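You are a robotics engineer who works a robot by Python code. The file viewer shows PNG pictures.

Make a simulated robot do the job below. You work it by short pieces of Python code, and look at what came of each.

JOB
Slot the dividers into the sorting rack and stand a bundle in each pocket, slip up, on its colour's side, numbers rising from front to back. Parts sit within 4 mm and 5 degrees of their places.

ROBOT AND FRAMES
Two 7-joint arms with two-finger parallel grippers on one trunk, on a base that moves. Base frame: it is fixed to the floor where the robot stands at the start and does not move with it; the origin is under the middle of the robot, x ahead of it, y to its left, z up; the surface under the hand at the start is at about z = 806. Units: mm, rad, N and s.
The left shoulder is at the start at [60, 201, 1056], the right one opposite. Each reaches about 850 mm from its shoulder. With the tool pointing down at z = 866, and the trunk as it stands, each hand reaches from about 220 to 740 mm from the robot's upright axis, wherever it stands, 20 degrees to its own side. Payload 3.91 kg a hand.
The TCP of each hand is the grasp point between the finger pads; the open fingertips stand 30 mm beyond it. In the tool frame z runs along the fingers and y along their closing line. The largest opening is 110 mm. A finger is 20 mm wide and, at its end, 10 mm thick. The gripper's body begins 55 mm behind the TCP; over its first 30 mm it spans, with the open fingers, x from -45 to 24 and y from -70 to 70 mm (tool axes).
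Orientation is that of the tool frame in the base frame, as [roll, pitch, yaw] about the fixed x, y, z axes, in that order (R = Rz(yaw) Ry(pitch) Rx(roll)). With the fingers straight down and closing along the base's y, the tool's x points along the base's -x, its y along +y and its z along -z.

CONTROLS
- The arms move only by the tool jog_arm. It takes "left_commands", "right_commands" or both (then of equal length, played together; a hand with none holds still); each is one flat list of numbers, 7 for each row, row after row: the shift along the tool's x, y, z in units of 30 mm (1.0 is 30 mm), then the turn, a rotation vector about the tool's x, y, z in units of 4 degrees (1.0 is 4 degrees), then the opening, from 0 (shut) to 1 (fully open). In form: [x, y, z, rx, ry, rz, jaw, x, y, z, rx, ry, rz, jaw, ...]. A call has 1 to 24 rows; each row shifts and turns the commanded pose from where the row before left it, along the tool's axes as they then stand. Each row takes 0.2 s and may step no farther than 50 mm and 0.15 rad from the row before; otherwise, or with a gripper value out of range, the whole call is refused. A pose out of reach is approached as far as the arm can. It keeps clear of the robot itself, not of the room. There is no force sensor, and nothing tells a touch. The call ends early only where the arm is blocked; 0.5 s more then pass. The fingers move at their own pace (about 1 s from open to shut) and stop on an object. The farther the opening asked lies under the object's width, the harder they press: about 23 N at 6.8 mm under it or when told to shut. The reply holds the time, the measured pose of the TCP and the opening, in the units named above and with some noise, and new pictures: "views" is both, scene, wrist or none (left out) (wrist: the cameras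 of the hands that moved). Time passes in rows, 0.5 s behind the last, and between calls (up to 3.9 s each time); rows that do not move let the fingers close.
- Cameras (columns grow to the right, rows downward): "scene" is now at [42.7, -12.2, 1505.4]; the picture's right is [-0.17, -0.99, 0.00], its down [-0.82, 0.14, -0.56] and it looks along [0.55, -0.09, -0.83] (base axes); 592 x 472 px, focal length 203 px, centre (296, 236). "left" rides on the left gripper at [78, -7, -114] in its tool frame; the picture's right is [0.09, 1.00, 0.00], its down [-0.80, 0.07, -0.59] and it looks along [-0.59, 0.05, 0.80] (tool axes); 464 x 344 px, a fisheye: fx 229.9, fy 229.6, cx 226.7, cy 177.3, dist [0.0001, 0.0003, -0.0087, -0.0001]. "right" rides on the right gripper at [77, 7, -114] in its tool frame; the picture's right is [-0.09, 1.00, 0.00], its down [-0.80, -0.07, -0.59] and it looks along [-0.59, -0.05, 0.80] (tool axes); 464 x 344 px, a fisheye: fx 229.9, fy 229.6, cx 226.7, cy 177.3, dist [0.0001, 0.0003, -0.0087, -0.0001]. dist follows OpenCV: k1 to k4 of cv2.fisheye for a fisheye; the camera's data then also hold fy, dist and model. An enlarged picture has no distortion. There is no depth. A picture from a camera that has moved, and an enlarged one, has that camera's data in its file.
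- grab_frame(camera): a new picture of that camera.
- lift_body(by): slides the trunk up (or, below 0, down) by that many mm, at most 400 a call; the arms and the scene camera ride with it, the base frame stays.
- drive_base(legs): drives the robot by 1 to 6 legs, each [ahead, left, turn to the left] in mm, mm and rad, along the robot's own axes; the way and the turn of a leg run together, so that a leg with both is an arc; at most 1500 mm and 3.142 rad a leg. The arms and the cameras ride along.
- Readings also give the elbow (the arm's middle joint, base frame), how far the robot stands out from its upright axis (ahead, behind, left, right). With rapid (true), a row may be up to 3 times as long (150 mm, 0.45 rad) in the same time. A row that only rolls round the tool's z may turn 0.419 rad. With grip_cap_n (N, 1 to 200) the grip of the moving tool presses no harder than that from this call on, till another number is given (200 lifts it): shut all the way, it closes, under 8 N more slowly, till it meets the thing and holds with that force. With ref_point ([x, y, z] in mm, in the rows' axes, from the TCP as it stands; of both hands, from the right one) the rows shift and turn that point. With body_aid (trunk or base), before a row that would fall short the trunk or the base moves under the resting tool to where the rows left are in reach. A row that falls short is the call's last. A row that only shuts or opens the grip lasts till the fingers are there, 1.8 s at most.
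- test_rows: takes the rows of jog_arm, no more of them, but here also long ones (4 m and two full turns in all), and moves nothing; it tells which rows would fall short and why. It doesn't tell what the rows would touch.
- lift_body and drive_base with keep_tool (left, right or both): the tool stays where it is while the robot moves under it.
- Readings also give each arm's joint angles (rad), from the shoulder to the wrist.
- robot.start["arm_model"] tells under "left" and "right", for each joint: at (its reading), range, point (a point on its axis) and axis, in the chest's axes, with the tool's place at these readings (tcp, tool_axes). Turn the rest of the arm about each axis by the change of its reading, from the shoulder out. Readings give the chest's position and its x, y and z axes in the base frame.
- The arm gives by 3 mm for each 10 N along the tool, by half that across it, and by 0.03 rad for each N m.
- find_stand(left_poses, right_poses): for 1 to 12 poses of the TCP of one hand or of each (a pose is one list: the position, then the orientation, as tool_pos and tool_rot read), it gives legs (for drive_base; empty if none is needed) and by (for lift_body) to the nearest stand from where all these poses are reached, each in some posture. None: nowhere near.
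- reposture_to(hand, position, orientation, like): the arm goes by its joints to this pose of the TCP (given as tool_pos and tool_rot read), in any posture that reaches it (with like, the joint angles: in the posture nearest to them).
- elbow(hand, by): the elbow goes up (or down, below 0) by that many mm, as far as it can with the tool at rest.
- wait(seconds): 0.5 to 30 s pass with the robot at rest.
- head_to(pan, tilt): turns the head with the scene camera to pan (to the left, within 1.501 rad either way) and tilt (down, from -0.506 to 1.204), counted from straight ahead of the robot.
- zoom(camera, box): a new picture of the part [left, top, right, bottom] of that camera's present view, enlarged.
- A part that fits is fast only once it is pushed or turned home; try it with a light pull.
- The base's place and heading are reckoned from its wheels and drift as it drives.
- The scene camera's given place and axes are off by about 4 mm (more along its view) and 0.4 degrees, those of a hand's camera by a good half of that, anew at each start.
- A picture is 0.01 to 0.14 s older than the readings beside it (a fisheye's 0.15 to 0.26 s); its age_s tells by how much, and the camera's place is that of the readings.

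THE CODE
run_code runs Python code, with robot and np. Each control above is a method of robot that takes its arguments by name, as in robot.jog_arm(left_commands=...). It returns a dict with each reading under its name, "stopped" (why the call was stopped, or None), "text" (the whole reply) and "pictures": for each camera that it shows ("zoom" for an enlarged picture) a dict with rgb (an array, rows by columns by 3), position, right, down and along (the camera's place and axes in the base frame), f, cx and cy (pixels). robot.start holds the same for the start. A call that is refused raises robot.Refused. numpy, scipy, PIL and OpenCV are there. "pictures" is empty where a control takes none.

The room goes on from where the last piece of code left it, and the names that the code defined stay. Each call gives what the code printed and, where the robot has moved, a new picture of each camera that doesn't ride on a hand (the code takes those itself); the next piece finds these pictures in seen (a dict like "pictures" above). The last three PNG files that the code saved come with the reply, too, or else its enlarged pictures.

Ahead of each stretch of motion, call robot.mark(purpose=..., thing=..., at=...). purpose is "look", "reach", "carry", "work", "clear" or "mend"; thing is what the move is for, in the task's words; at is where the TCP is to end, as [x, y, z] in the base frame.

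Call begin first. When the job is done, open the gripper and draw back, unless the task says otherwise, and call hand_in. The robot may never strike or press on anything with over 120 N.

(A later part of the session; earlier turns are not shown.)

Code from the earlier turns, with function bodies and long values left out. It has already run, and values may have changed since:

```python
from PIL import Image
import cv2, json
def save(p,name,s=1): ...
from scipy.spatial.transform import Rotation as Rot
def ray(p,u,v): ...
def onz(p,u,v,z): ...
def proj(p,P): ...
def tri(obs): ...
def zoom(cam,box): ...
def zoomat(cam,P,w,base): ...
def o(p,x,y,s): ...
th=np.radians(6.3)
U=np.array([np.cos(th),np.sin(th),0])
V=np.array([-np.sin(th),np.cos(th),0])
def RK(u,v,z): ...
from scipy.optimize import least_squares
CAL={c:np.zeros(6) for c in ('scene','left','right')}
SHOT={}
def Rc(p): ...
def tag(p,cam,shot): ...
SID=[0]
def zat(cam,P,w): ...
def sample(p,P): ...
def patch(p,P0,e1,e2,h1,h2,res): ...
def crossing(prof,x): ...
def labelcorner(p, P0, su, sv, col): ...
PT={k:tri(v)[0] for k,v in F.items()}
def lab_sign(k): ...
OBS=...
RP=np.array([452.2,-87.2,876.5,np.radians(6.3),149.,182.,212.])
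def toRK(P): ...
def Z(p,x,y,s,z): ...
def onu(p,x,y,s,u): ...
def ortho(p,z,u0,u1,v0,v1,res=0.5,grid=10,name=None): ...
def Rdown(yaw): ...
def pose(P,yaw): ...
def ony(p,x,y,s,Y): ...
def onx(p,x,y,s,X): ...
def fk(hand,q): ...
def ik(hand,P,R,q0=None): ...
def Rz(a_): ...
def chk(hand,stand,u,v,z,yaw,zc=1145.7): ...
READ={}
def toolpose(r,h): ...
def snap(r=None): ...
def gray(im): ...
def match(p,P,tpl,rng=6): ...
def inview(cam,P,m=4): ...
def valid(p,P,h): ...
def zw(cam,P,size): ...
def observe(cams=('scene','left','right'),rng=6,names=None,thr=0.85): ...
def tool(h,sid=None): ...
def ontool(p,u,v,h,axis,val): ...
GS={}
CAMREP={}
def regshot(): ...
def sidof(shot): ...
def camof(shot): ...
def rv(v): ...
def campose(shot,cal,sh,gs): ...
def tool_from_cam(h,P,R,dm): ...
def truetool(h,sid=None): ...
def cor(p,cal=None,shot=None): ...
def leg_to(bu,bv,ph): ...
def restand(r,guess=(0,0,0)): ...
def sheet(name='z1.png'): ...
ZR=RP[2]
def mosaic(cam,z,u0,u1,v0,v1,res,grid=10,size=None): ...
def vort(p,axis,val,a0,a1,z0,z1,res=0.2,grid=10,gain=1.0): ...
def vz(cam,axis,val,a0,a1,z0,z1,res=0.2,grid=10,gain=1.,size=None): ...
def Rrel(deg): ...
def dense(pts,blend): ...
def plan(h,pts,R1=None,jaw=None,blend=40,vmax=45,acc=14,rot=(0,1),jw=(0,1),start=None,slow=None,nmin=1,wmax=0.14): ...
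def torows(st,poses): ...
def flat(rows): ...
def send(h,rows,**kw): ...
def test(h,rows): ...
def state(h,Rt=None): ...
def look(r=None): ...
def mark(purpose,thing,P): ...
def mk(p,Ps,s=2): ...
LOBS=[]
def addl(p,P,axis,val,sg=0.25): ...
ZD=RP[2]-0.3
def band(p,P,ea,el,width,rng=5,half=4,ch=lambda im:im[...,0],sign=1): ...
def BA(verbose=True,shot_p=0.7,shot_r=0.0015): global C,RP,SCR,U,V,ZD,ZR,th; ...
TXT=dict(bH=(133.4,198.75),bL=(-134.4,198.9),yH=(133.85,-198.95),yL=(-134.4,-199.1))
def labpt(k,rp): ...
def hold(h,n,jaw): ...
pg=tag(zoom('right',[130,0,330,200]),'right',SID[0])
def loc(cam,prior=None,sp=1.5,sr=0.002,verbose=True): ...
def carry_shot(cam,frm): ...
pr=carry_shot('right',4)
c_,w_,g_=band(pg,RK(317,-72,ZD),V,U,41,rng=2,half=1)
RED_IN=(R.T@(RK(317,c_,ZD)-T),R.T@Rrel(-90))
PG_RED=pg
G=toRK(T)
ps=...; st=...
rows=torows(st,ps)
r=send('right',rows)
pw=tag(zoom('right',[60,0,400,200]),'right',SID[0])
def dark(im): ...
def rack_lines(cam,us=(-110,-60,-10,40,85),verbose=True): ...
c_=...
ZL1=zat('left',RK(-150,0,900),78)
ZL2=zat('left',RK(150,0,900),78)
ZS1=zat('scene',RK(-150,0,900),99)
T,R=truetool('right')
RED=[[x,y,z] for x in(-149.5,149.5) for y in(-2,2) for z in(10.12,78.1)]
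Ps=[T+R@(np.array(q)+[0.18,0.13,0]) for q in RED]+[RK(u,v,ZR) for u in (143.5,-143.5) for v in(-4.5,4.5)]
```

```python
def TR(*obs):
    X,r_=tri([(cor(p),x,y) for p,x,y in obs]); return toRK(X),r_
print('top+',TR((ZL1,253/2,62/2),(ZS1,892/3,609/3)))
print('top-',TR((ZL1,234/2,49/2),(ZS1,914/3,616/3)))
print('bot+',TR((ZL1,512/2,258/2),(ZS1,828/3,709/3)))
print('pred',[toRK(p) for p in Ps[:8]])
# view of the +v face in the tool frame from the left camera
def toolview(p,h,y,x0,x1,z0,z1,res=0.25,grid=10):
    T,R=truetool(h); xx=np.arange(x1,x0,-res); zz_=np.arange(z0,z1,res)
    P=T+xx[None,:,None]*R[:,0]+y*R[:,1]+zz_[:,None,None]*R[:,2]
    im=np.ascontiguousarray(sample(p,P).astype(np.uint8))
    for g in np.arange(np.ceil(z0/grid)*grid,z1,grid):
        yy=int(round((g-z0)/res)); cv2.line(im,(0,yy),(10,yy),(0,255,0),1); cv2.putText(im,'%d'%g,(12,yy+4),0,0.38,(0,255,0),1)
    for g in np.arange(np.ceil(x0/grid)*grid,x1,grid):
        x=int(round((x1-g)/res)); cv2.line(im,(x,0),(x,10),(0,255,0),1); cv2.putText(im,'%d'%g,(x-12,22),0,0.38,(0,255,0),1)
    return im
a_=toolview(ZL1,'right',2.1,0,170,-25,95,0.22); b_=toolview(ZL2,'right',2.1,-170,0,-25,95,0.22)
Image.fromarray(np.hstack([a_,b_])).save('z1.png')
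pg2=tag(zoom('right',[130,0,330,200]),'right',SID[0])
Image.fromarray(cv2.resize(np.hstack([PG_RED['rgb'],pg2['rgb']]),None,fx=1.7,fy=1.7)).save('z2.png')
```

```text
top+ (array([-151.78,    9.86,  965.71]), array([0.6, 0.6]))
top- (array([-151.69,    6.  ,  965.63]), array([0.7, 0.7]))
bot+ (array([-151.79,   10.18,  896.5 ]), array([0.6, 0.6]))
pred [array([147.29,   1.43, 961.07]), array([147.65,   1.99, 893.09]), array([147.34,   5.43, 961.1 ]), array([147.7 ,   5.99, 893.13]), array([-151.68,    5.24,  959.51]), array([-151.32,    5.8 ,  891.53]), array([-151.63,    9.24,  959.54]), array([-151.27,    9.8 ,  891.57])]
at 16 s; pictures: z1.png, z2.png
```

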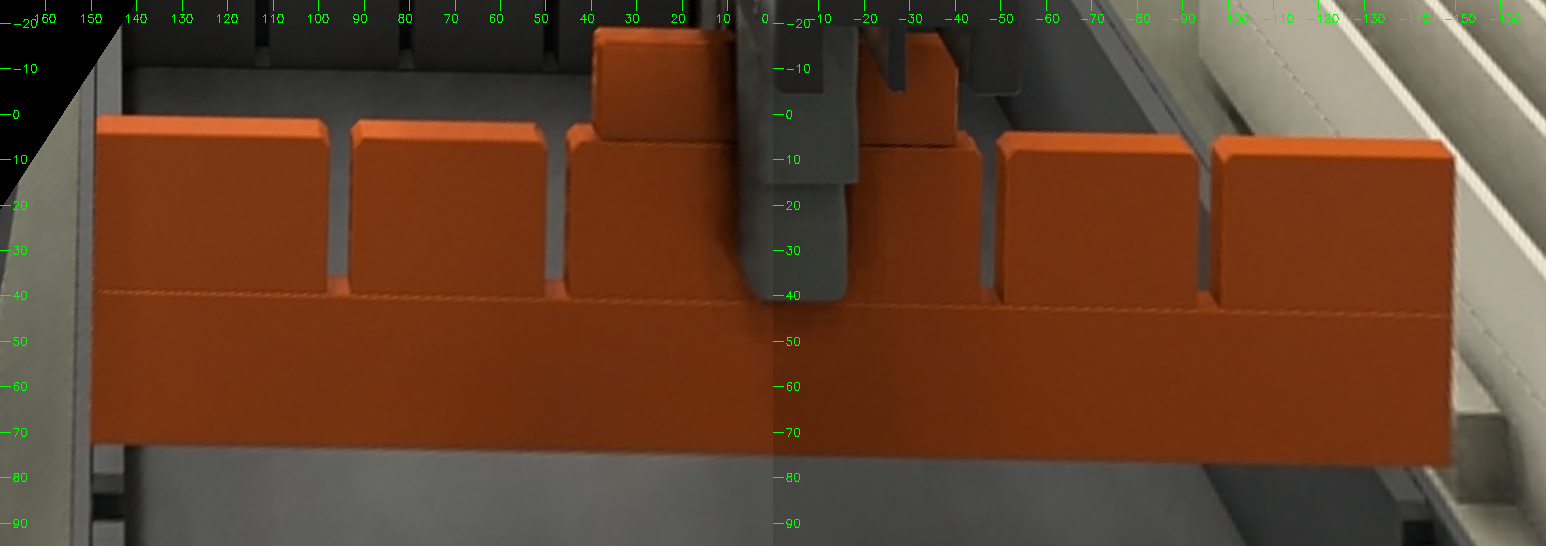

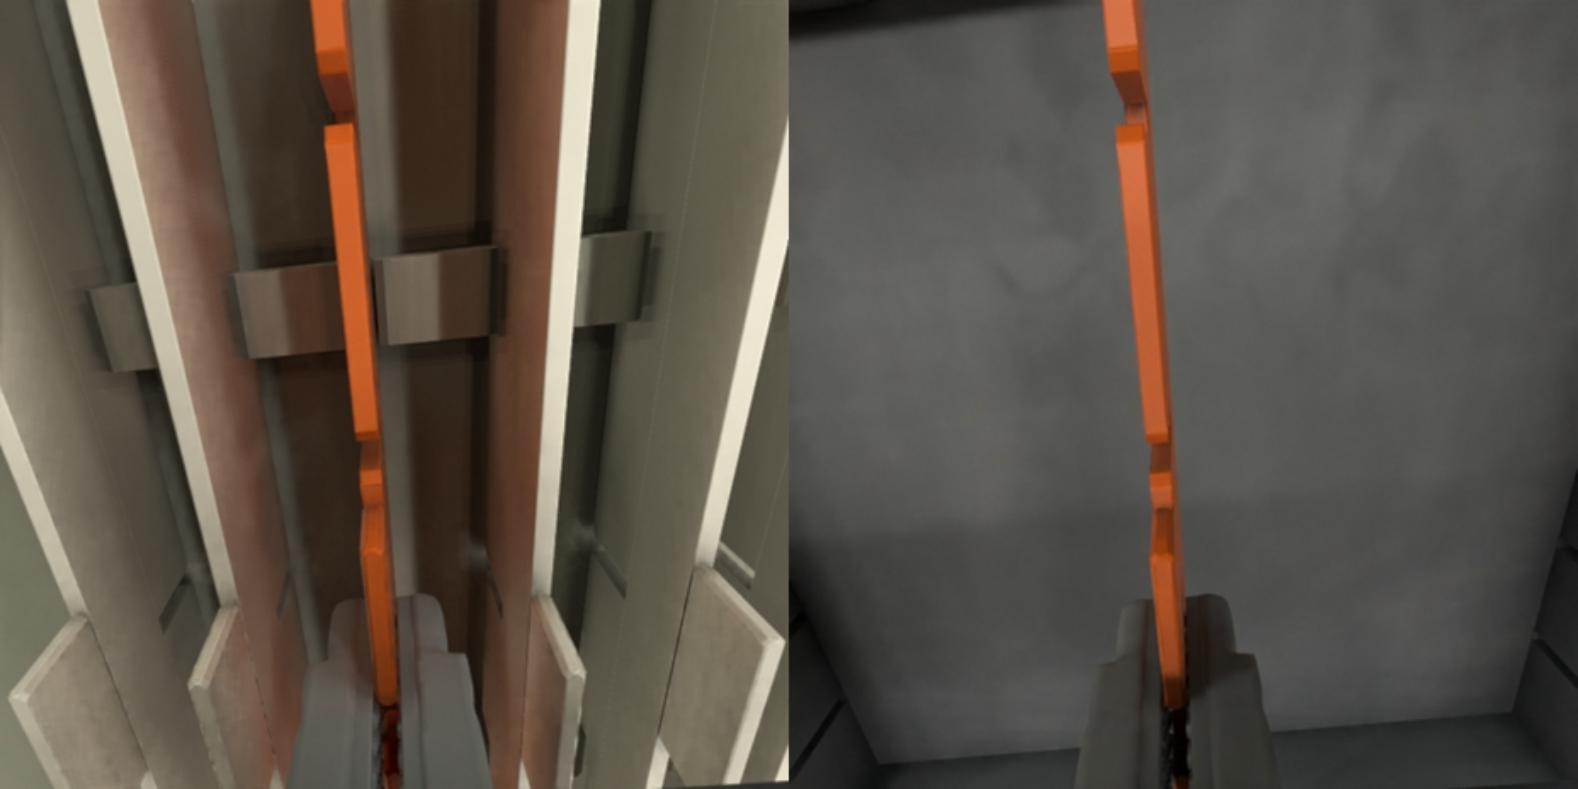

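```python
print(pg2['position'],pw['position'],CAMREP['right6'][0],np.degrees(Rot.from_matrix(Rc(pg2)@CAMREP['right6'][1].T).as_rotvec()))
def reptool(h,sid):
    P,R=CAMREP[h+str(sid)]; return tool_from_cam(h,P,R,{h:np.zeros(6)})
for s_ in (3,4,5,6):
    P,R=reptool('right',s_); P2,R2=tool('right',s_); rd=READ[s_]
    Pf,Rf,_=fk('right',rd['right_joint angles']); A=np.array(rd['chest axes']).T; Pf=A@Pf+rd['chest position']; Rf=A@Rf
    ea=lambda R:(np.degrees(np.arctan2(R[1,0],R[0,0])-th),np.degrees(R[:,2]@U),np.degrees(R[:,2]@V))
    print(s_,'cam',toRK(P),np.array(ea(R)),'read',toRK(P2),np.array(ea(R2)),'fk',toRK(Pf),np.array(ea(Rf)))
Image.fromarray(np.zeros((8,8,3),np.uint8)).save('z1.png')
```

```text
[ 371.9  -84.8 1081.2] [ 371.9  -84.8 1081.2] [ 371.9  -84.8 1081.2] [0. 0. 0.]
3 cam [  59.44   89.1  1242.22] [-154.08   -0.02   -0.17] read [  58.4   89.9 1241.3] [-153.79   -0.09   -0.08] fk [  57.75   89.12 1242.64] [-153.94    0.04   -0.05]
4 cam [318.03   2.89 952.1 ] [-90.5    0.21  -0.04] read [317.33   1.78 951.1 ] [-90.25   0.26   0.23] fk [316.63   2.05 951.78] [-90.26   0.15   0.08]
5 cam [317.09   0.92 885.92] [-89.9   -0.05  -0.08] read [317.72   0.83 885.4 ] [-89.85  -0.21  -0.  ] fk [316.54   0.64 885.46] [-89.89  -0.03   0.07]
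6 cam [  0.93   4.12 968.36] [-180.87    0.05    0.2 ] read [  0.66   4.12 968.  ] [-180.67    0.12    0.32] fk [ -2.3    3.32 967.95] [-180.59    0.09    0.43]
at 16 s; pictures: z1.png
```

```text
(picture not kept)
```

```python
bad=lambda s_: s_ in('right4','right5','right6')
OBS[:]=[o_ for o_ in OBS if not bad(o_[1]['shot'])]; LOBS[:]=[l for l in LOBS if not bad(l[0])]
def rest(t=0.6):
    r=robot.wait(seconds=t); look(r); return r
rest(0.8); state('right',Rrel(180))
observe(rng=6); rack_lines('right'); rack_lines('left'); rack_lines('scene')
BA(); state('right',Rrel(180))
ZL1=zat('left',RK(-150,0,900),78); ZL2=zat('left',RK(150,0,900),78); ZS1=zat('scene',RK(-150,0,900),99)
a_=toolview(ZL1,'right',2.1,0,170,-25,95,0.22); b_=toolview(ZL2,'right',2.1,-170,0,-25,95,0.22)
Image.fromarray(np.hstack([a_,b_])).save('z1.png')
T,R=truetool('right'); Ps=[T+R@(np.array(q)+[0.18,0.13,0]) for q in RED]+[RK(u,v,ZR) for u in (143.5,-143.5) for v in(-4.5,4.5)]
Image.fromarray(mk(ZS1,Ps,3)[400:1100,500:1300]).save('z3.png')
```

```text
right t=16.6 true [ -1.21   5.05 967.66] rot err(u,v,z deg) [ 0.27 -0.07 -0.8 ] read [  0.45   4.04 968.1 ] open 4.1 q [-0.066, 0.356, -0.173, 2.334, -0.621, 0.499, 0.925] chest z 1145.4
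scene: n41(0.2,-0.0) n47(0.2,-0.0) n27(0.1,-0.0) n12(0.1,-0.1) n83(0.2,0.0) n54(0.1,0.0) n38(0.4,-0.0) bH(0.2,0.0) bL(0.2,-0.0) yH(0.3,0.1)
left: n41(-0.1,0.3) n47(-0.1,0.4) n27(-0.1,0.5) n12(0.0,0.6) bH(0.2,0.7)
right: n83(1.2,-0.7) n54(1.2,-0.6) n23(2.0,-0.5) bL(1.8,-0.1) yL(1.6,0.5)
right lines ['-110/1:-0.1', '-60/1:0.0', '-10/1:-0.0', '40/1:0.0', '85/1:-0.0', '-110/-1:0.4', '-60/-1:0.3', '-10/-1:0.3', '40/-1:0.2', '85/-1:0.1']
left lines ['-110/1:0.2', '-60/1:0.2', '-10/1:0.2', '40/1:0.4', '85/1:0.6']
scene lines ['-110/1:0.0', '-60/1:0.0', '-10/1:0.0', '40/1:-0.0', '85/1:0.0', '40/-1:0.1', '85/-1:0.0']
n 198 rms 0.24 line 0.16 (max 0.4) tool 0.49 worst [('d1_tr', 'scene0', [0.6, 1.4]), ('b_far_in', 'scene0', [-1.0, 0.1]), ('n27', 'left1', [-0.3, -0.9])]
  scene [-0.17  0.06 -4.73] [0.11 0.25 0.08]  shot [ 0.    0.01 -0.02 -0.   -0.    0.  ]
  left [-1.83  1.34  0.49] [-0.07  0.18  0.2 ] (array([-0.92, -1.66, -0.03]), array([-0.08,  0.2 ,  0.23])) shot [-0.26 -0.09  0.29 -0.01 -0.04  0.03]
  right [-0.97 -1.79 -0.23] [ 0.22 -0.21 -0.15] (array([ 1.2 , -1.47,  0.35]), array([ 0.22, -0.29, -0.12])) shot [-0.1  -0.72 -0.37  0.04  0.08 -0.01]
  RP [452.5  -86.49 873.45   0.12 150.03 183.97 214.02] 6.738 GS {0: (array([-1.2 ,  3.67,  0.22]), array([ 0.4 , -0.  , -0.02]))}
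right t=16.6 true [ -2.86   4.8  967.69] rot err(u,v,z deg) [ 0.32 -0.04 -0.8 ] read [ -1.89   3.63 968.1 ] open 4.1 q [-0.066, 0.356, -0.173, 2.334, -0.621, 0.499, 0.925] chest z 1145.4
at 17 s; pictures: scene, z1.png, z3.png
```

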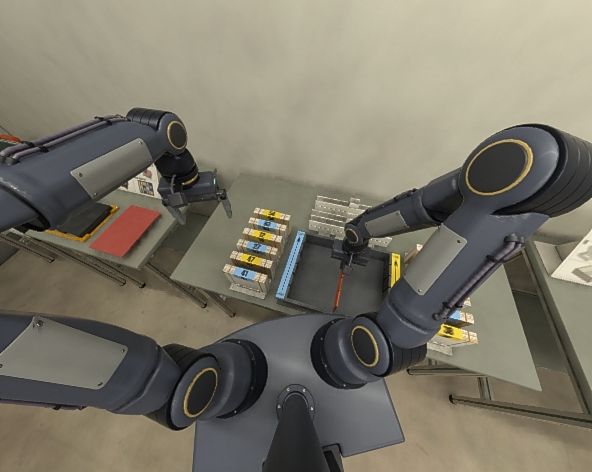

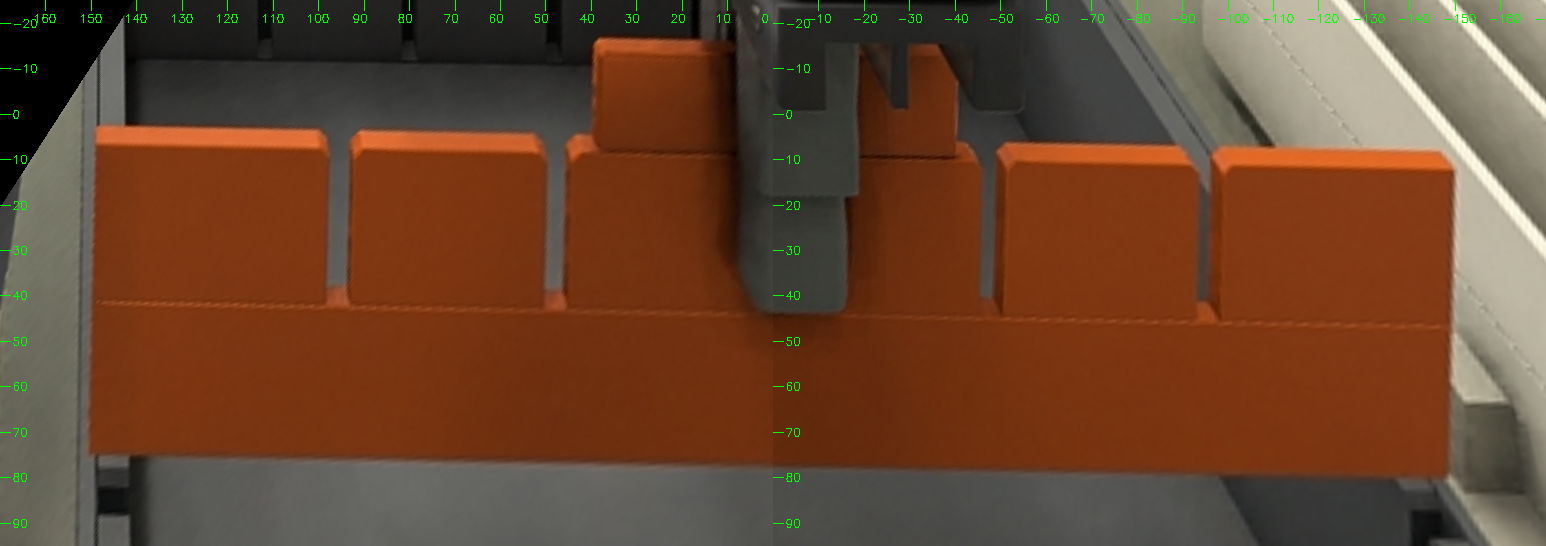

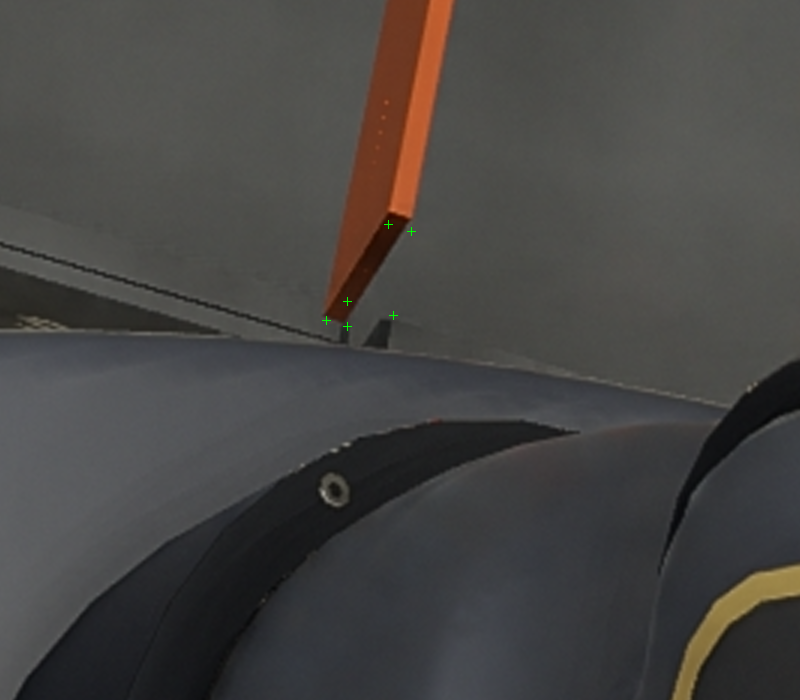

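```python
OBJ=[np.array([0.7,0.1,77.5]),rv([0,np.radians(0.95),0])]
print(OBJ[1][:,0])
def tgt(Pobj,Robj,obj=None):
    o_,Ro=obj or OBJ; Rt=Robj@Ro.T; return Pobj-Rt@o_,Rt
def objstate(h,Rn,half,obj=None):
    o_,Ro=obj or OBJ; T,R=truetool(h); P=T+R@o_; Rw=R@Ro
    print('  obj bottom',toRK(P),'ends',toRK(P+Rw[:,0]*half),toRK(P-Rw[:,0]*half),'rot err',Rz(-th)@np.degrees(Rot.from_matrix(Rw@Rn.T).as_rotvec()))
objstate('right',Rrel(180),149.5)
Pt,Rt=tgt(RK(0,0,ZR+3.5),Rrel(180))
st,ps=plan('right',[Pt],Rt,vmax=8,acc=6,nmin=3)
r=send('right',torows(st,ps)); rest(0.6)
observe(cams=('right',),names=list(TXT)+['n54','n23','n83']); rack_lines('right'); loc('right',carry_shot('right',SID[0]-1),sp=0.7,sr=0.001); state('right',Rt); objstate('right',Rrel(180),149.5)
carry_shot('left',SID[0]-1)
ZL1=zat('left',RK(-150,0,880),60); ZL2=zat('left',RK(150,0,880),60); ZS1=zat('scene',RK(-150,0,900),99)
T,R=truetool('right'); Ps=[T+R@(OBJ[0]+OBJ[1]@[x,y,z]) for x in(-149.5,149.5) for y in(-2,2) for z in (0,-68)]+[RK(u,v,ZR) for u in (143.5,-143.5) for v in(-4.5,4.5)]
Image.fromarray(np.hstack([mk(ZL1,Ps,1.7),mk(ZL2,Ps,1.7)])).save('z2.png')
Image.fromarray(mk(ZS1,Ps,3)[500:900,700:1100]).save('z3.png')
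```

```text
[ 1.    0.   -0.02]
  obj bottom [ -3.49   5.34 890.19] ends [-152.96    7.41  892.56] [145.97   3.26 887.82] rot err [ 0.32  0.91 -0.8 ]
right: yL(0.7,0.1) n54(1.9,2.1) n23(0.8,0.2)
right lines ['-110/1:0.9', '-60/1:1.0', '-10/1:0.9', '40/1:0.9', '85/1:1.0', '-110/-1:0.1', '-60/-1:0.1', '-10/-1:0.1', '40/-1:0.1', '85/-1:0.1']
loc right8 3 10 shot [-0.36 -0.73 -0.08  0.01 -0.03 -0.02] rms 0.24 max 0.7
right t=18.3 true [ -0.31  -1.49 952.46] rot err(u,v,z deg) [ 0.04  0.11 -0.16] read [  0.69  -0.9  951.7 ] open 3.8 q [-0.066, 0.405, -0.218, 2.344, -0.686, 0.426, 0.955] chest z 1145.4
  obj bottom [  0.12  -1.34 874.96] ends [-149.37   -0.93  875.25] [149.62  -1.75 874.67] rot err [ 0.04  0.11 -0.16]
at 18 s; pictures: scene, z2.png, z3.png
```

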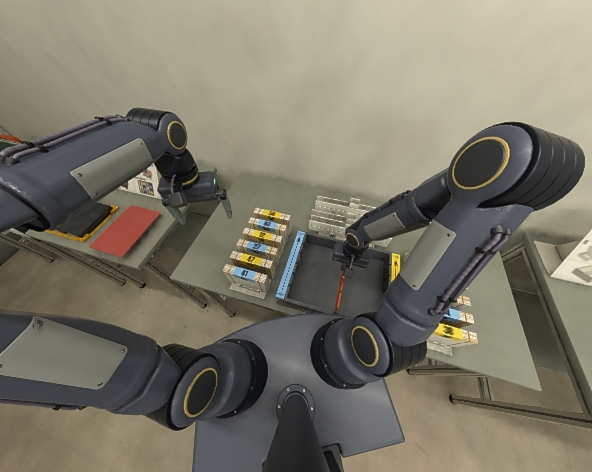

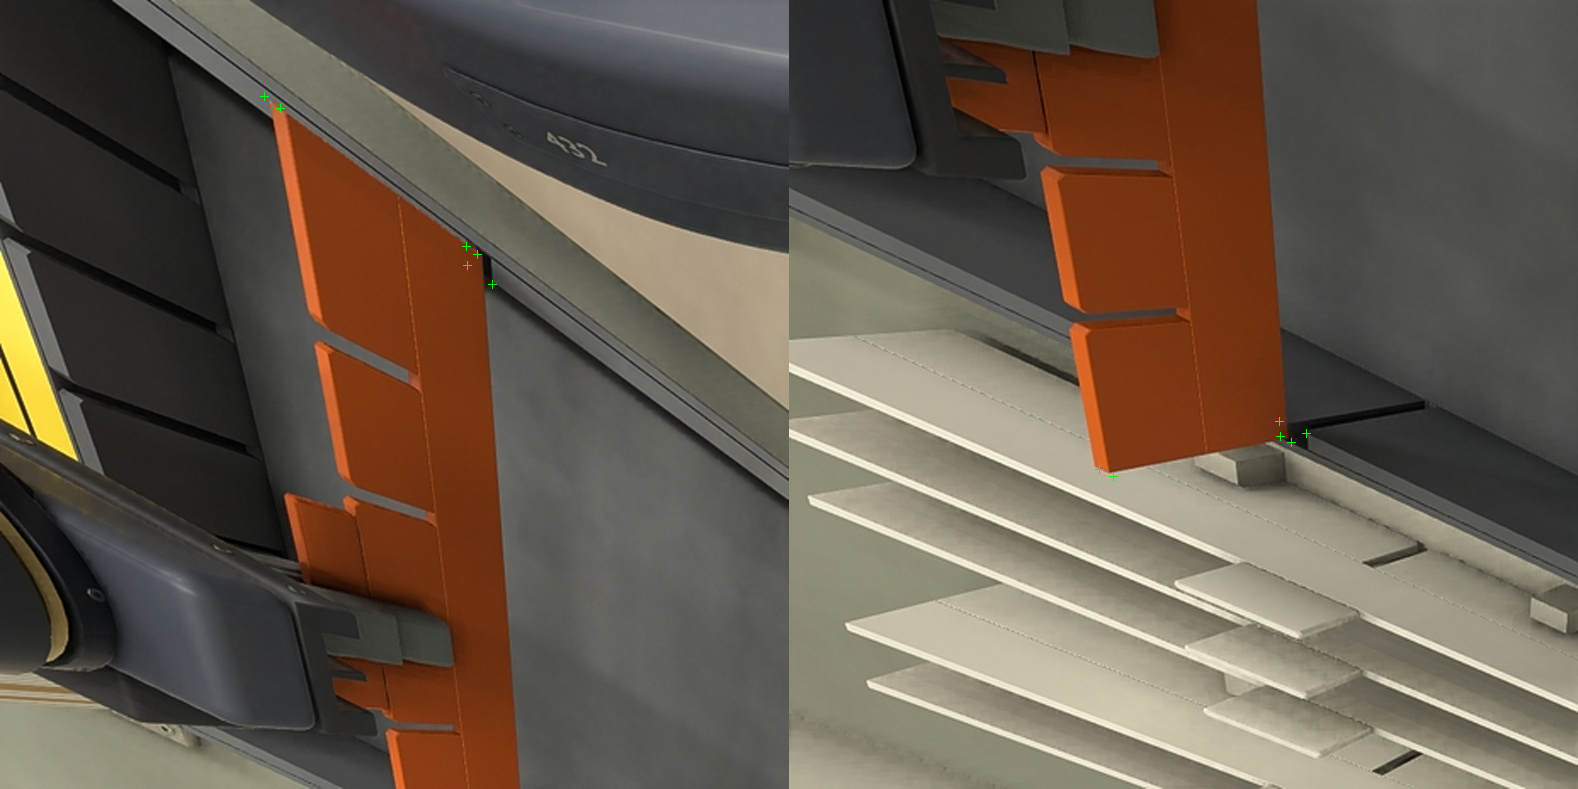

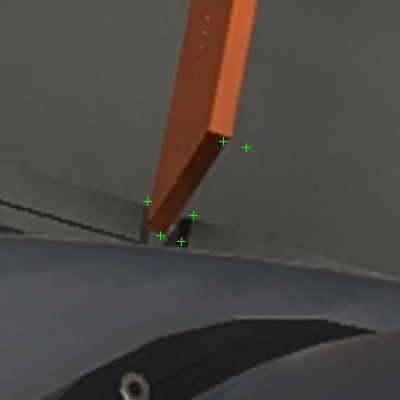

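```python
def inhand(h,ztop,xs,p=None,ch=lambda im:im[...,0]):
    T,R=truetool(h); out=[]
    for x in xs:
        P=T+R@[x,0,ztop(x) if callable(ztop) else ztop]; z=p or zat(h,P,78)
        if not valid(z,P,4): continue
        c_,w_,g_=band(z,P,R[:,1],R[:,0],4,rng=3,half=2,ch=ch); out.append((x,c_,w_,g_))
    return np.array(out)
pg3=tag(zoom('right',[130,0,330,200]),'right',SID[0]); pw=tag(zoom('right',[60,0,400,200]),'right',SID[0])
print(inhand('right',lambda x:9.5-0.0166*x,(56,66,76,86,104),p=pg3))
print(inhand('right',lambda x:9.5-0.0166*x,(56,66,76,86,104,115,125,135),p=pw))
print('before',inhand('right',lambda x:9.5-0.0166*x,(56,66,76,86,104),p=dict(pg2,shot=pg3['shot'])))
print('at grasp',inhand('right',lambda x:9.5,(56,66,76,86,104),p=dict(PG_RED,shot=pg3['shot'])))
Image.fromarray(cv2.resize(np.hstack([pg2['rgb'],pg3['rgb']]),None,fx=1.7,fy=1.7)).save('z2.png')
a_=toolview(ZL1,'right',2.1,0,170,-25,95,0.22); b_=toolview(ZL2,'right',2.1,-170,0,-25,95,0.22)
Image.fromarray(np.hstack([a_,b_])).save('z1.png')
Image.fromarray(ortho(pw,ZR,-165,-100,-40,40,0.1,10)).save('z3.png')
```

```text
[[56.    1.16  3.92 10.17]
 [66.    1.33  3.91  9.94]
 [76.    1.52  3.89 10.21]
 [86.    1.71  3.91 12.85]]
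[[ 56.     1.25   3.95   5.94]
 [ 66.     1.41   3.88   5.83]
 [ 76.     1.59   3.88   6.53]
 [ 86.     1.78   3.93   7.83]
 [104.     2.16   3.95   8.56]
 [115.     2.57   4.54   9.57]
 [125.     2.54   4.07   9.1 ]
 [135.     2.84   4.46  15.  ]]
before [[56.    0.3   3.89  9.22]
 [66.    0.33  3.86  9.67]
 [76.    0.38  3.85 10.8 ]
 [86.    0.41  3.84 13.03]]
at grasp [[56.    0.15  4.08 12.07]
 [66.    0.17  4.13 15.91]
 [76.    0.15  4.12 15.47]
 [86.    0.12  4.08 14.84]]
at 18 s; pictures: z2.png, z1.png, z3.png
```

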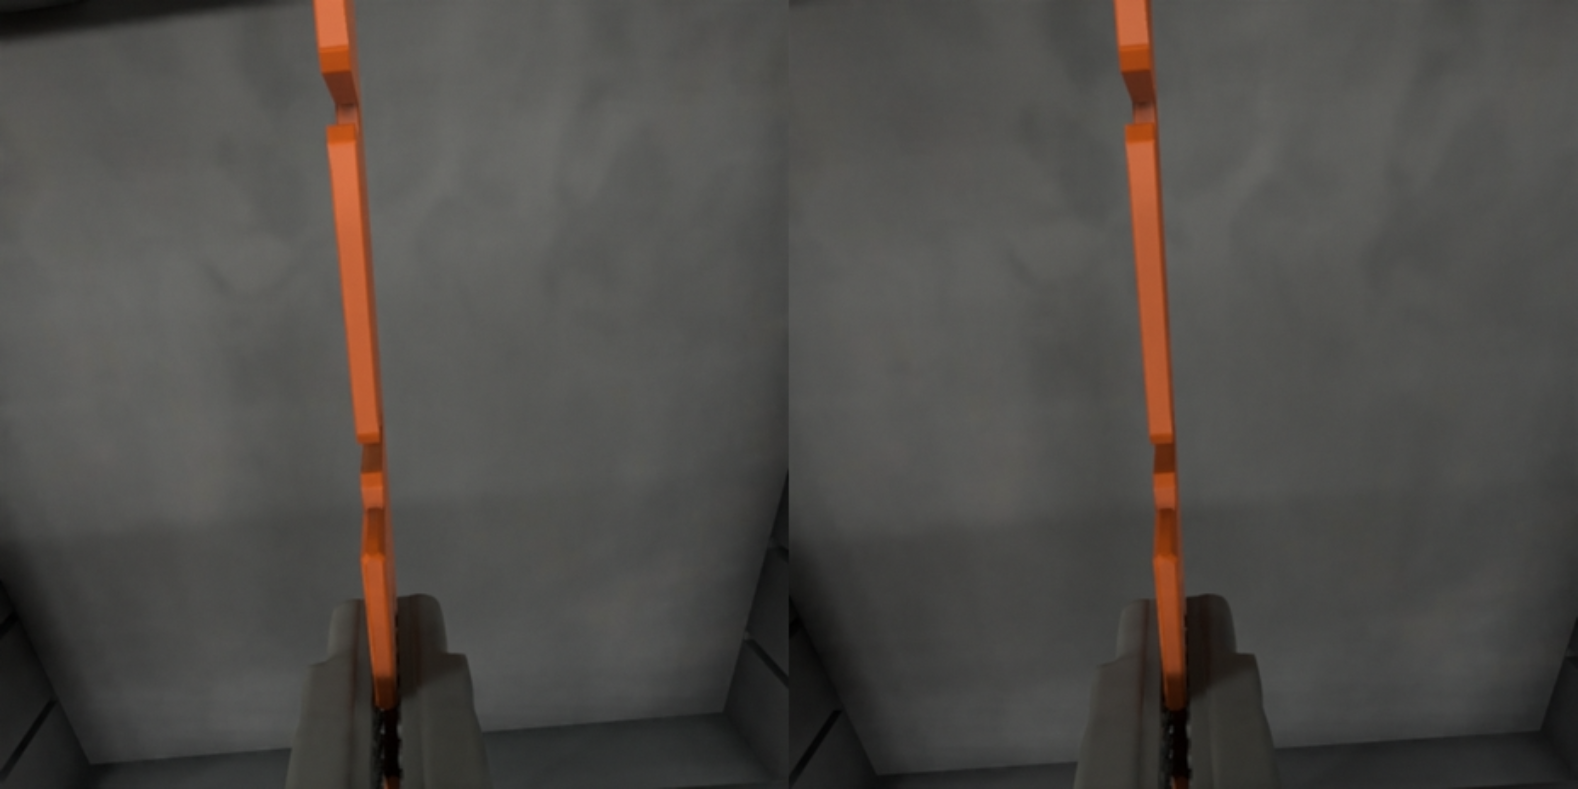

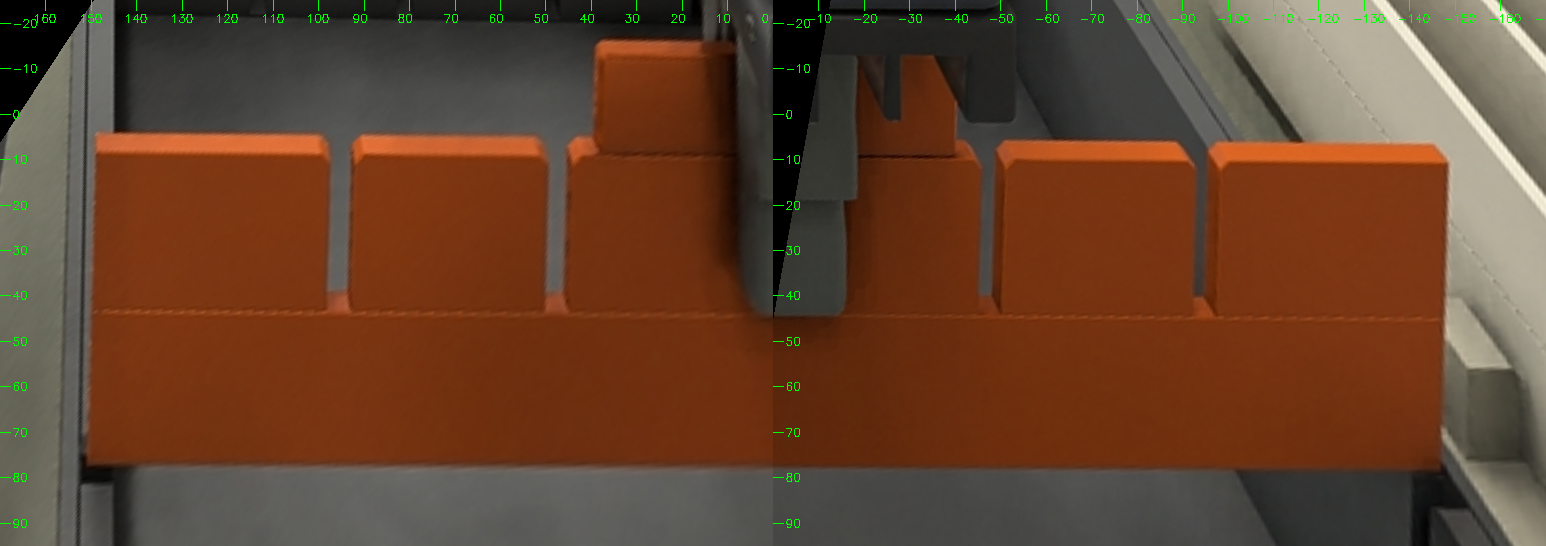

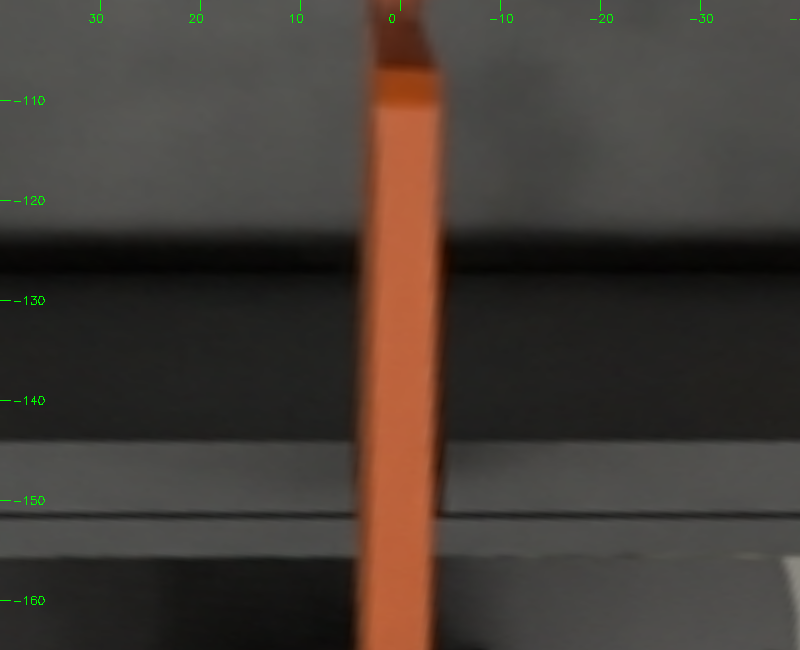

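```python
carry_shot('scene',SID[0]-1)
print('bot+',TR((ZL1,484/1.7,257/1.7),(ZS1,847/3,728/3)))
print('top+',TR((ZL1,287/1.7,113/1.7),(ZS1,908/3,631/3)))
def crop(p,P,half=45,s=8,gain=1.6):
    u,v=proj(cor(p),P); M=np.array([[s,0,-(u-half)*s+0.5*s-0.5],[0,s,-(v-half)*s+0.5*s-0.5]],float)
    return np.clip(cv2.warpAffine(p['rgb'],M,(2*half*s,2*half*s),flags=cv2.INTER_CUBIC).astype(float)*gain,0,255).astype(np.uint8)
a1=zat('left',RK(-148,0,874),30); a2=zat('left',RK(148,0,874),30)
print(a1['f'],a2['f'])
Image.fromarray(np.hstack([crop(a1,RK(-148,0,874),70,5),crop(a2,RK(148,0,874),70,5)])).save('z1.png')
Image.fromarray(crop(ZS1,RK(-148,0,874),35,8)).save('z2.png')
```

```text
bot+ (array([-149.67,    4.18,  876.43]), array([0.5, 0.5]))
top+ (array([-149.11,    4.23,  945.  ]), array([0.3, 0.3]))
1074.7 1208.8
at 18 s; pictures: z1.png, z2.png
```

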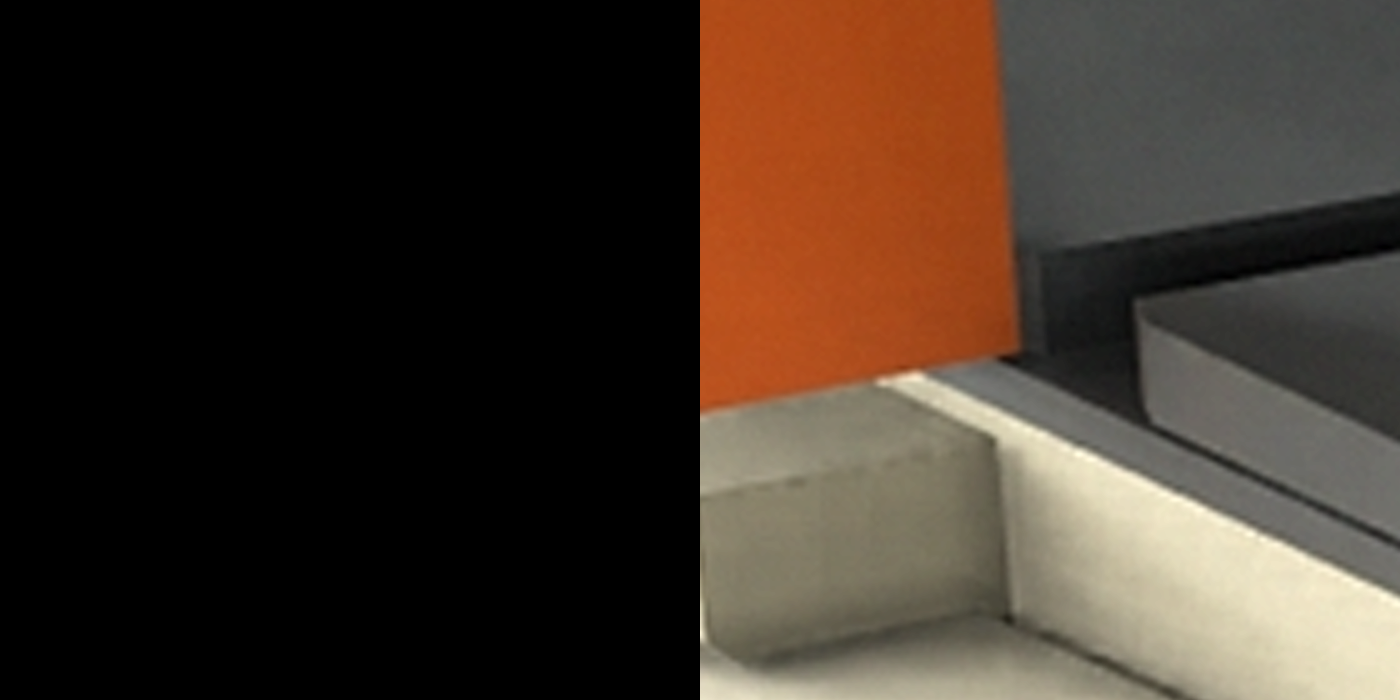

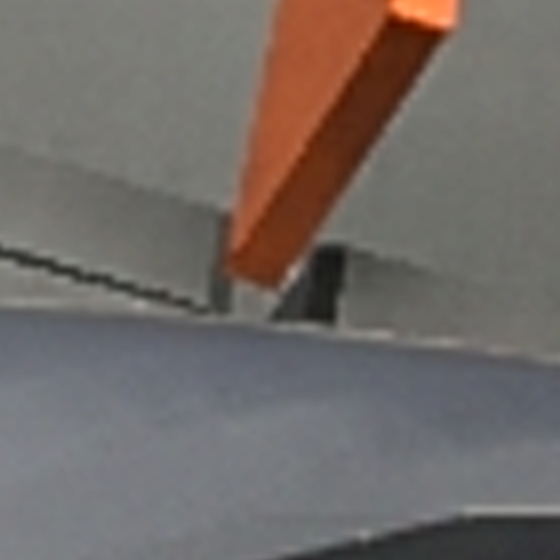

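```python
OBJ=[np.array([1.0,0.15,77.5]),rv([0,0,np.radians(1.1)])@rv([0,np.radians(1.35),0])]
objstate('right',Rrel(180),149.5)
Pt,Rt=tgt(RK(0,0,ZR+3.0),Rrel(180))
st,ps=plan('right',[Pt],Rt,vmax=8,acc=6,nmin=2)
r=send('right',torows(st,ps)); rest(0.6)
def chk_red():
    global ZL1,ZL2,ZS1
    observe(cams=('right',),names=list(TXT)+['n54','n23','n83']); rack_lines('right'); loc('right',carry_shot('right',SID[0]-1),sp=0.7,sr=0.001); state('right',Rt); objstate('right',Rrel(180),149.5)
    carry_shot('left',SID[0]-1); carry_shot('scene',SID[0]-1)
    pg3=tag(zoom('right',[130,0,330,200]),'right',SID[0]); a_=inhand('right',lambda x:9.5-0.0236*x,(56,66,76,86),p=pg3); print('in hand',np.polyfit(a_[:,0],a_[:,1],1)*[57.3,1])
    ZL1=zat('left',RK(-150,0,880),60); ZL2=zat('left',RK(150,0,880),30); ZS1=zat('scene',RK(-150,0,900),99)
    Image.fromarray(np.hstack([crop(ZL1,RK(-148,0,874),50,5),crop(ZL2,RK(148,0,874),50,5),crop(ZS1,RK(-148,0,874),25,10)])).save('z1.png')
chk_red()
```

```text
obj bottom [ -0.18  -1.29 874.95] ends [-149.63    1.99  876.29] [149.28  -4.56 873.62] rot err [ 0.06  0.51 -1.26]
right: yL(0.7,-1.0) n54(0.8,-3.2) n23(-1.0,-0.4) n83(1.0,-3.1)
right lines ['-110/1:-1.7', '-60/1:-1.8', '-10/1:-2.0', '40/1:-2.2', '85/1:-2.3', '-110/-1:-1.0', '-60/-1:-1.1', '-10/-1:-1.2', '40/-1:-1.2', '85/-1:-1.3']
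loc right9 4 10 shot [ 1.38 -0.71 -1.03 -0.04  0.07 -0.09] rms 0.21 max 0.6
right t=19.4 true [ -0.54  -0.45 953.35] rot err(u,v,z deg) [ 0.1   0.06 -0.16] read [ -0.85  -0.32 953.6 ] open 4.3 q [-0.075, 0.401, -0.222, 2.349, -0.7, 0.421, 0.953] chest z 1145.4
  obj bottom [  0.21  -0.19 875.85] ends [-149.29    0.21  876.  ] [149.71  -0.6  875.7 ] rot err [ 0.1   0.06 -0.16]
in hand [1.8  0.12]
at 19 s; pictures: scene, z1.png
```

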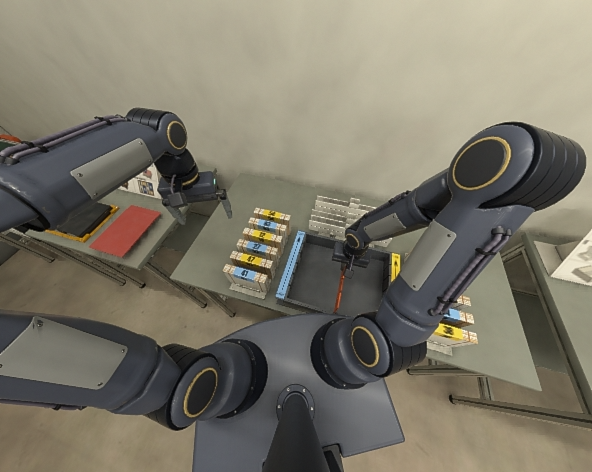

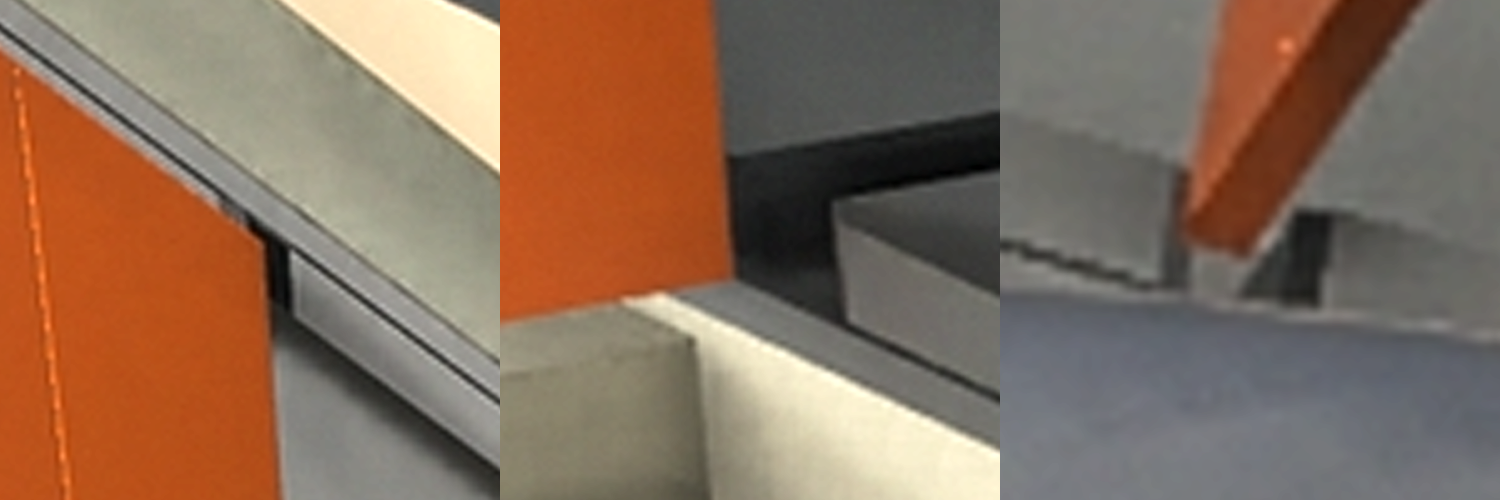

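```python
OBJ=[np.array([1.0,0.12,77.5]),rv([0,0,np.radians(1.8)])@rv([0,np.radians(1.35),0])]
objstate('right',Rrel(180),149.5)
Pt,Rt=tgt(RK(0,0,ZR-8),Rrel(180)); P1,_=tgt(RK(0,0,ZR+2),Rrel(180))
st=truetool('right'); ps=[(P1,Rt,0),(P1+(Pt-P1)*.25,Rt,0),(P1+(Pt-P1)*.55,Rt,0),(Pt,Rt,0)]
r=send('right',torows(st,ps)); rest(0.6); chk_red()
```

```text
obj bottom [  0.21  -0.22 875.85] ends [-149.27    2.01  876.01] [149.69  -2.45 875.7 ] rot err [ 0.11  0.06 -0.86]
right: n54(0.6,-0.7) n23(0.8,2.0) n83(0.9,-0.7)
right lines ['-110/1:0.0', '-60/1:0.1', '-10/1:-0.0', '40/1:-0.0', '85/1:-0.0', '-110/-1:0.5', '-60/-1:0.6', '-10/-1:0.7', '40/-1:0.8', '85/-1:0.9']
loc right10 3 10 shot [-0.26 -1.22 -1.27 -0.06 -0.03  0.01] rms 0.27 max 0.8
right t=21.1 true [  0.65   0.33 943.84] rot err(u,v,z deg) [ 0.15  0.2  -0.02] read [  2.49   0.7  943.2 ] open 4.2 q [-0.052, 0.44, -0.211, 2.344, -0.742, 0.389, 0.977] chest z 1145.9
  obj bottom [  1.2    0.62 866.33] ends [-148.3     0.68  866.85] [150.7    0.56 865.82] rot err [ 0.15  0.2  -0.02]
in hand [2.23 0.15]
at 21 s; pictures: scene, z1.png
```

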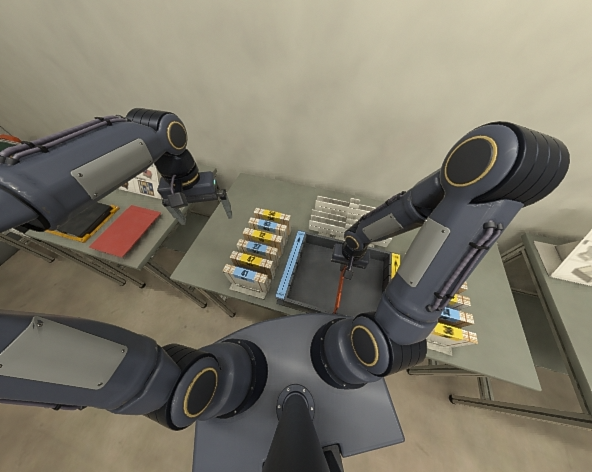

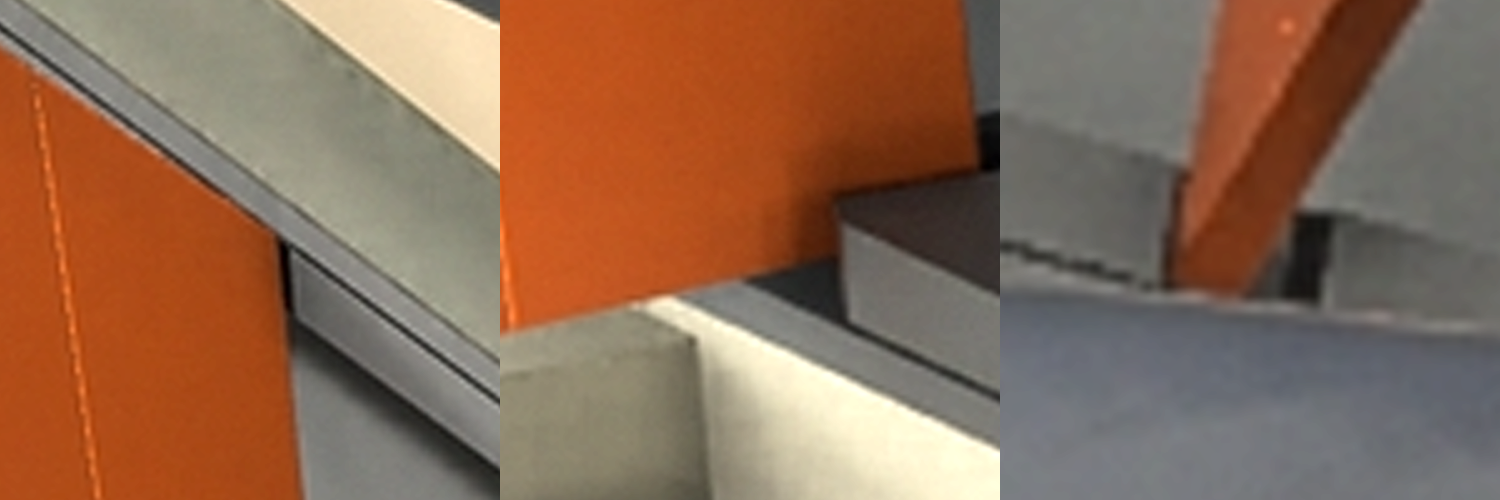

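```python
ZL2b=zat('left',RK(110,0,910),78)
Image.fromarray(np.hstack([vort(ZL2b,'v',2.0,60,160,850,960,0.16),vort(ZL1,'v',3.5,-160,-60,850,960,0.16)])).save('z1.png')
Image.fromarray(np.hstack([ortho(ZS1,944,-165,-100,-20,20,0.1,5),ortho(ZS1,874,-165,-100,-20,20,0.1,5)])).save('z2.png')
Image.fromarray(np.hstack([cv2.resize(ZL1['rgb'],None,fx=2,fy=2),cv2.resize(ZS1['rgb'][:464,100:564],None,fx=2,fy=2)])).save('z3.png')
```

```text
at 21 s; pictures: z1.png, z2.png, z3.png
```

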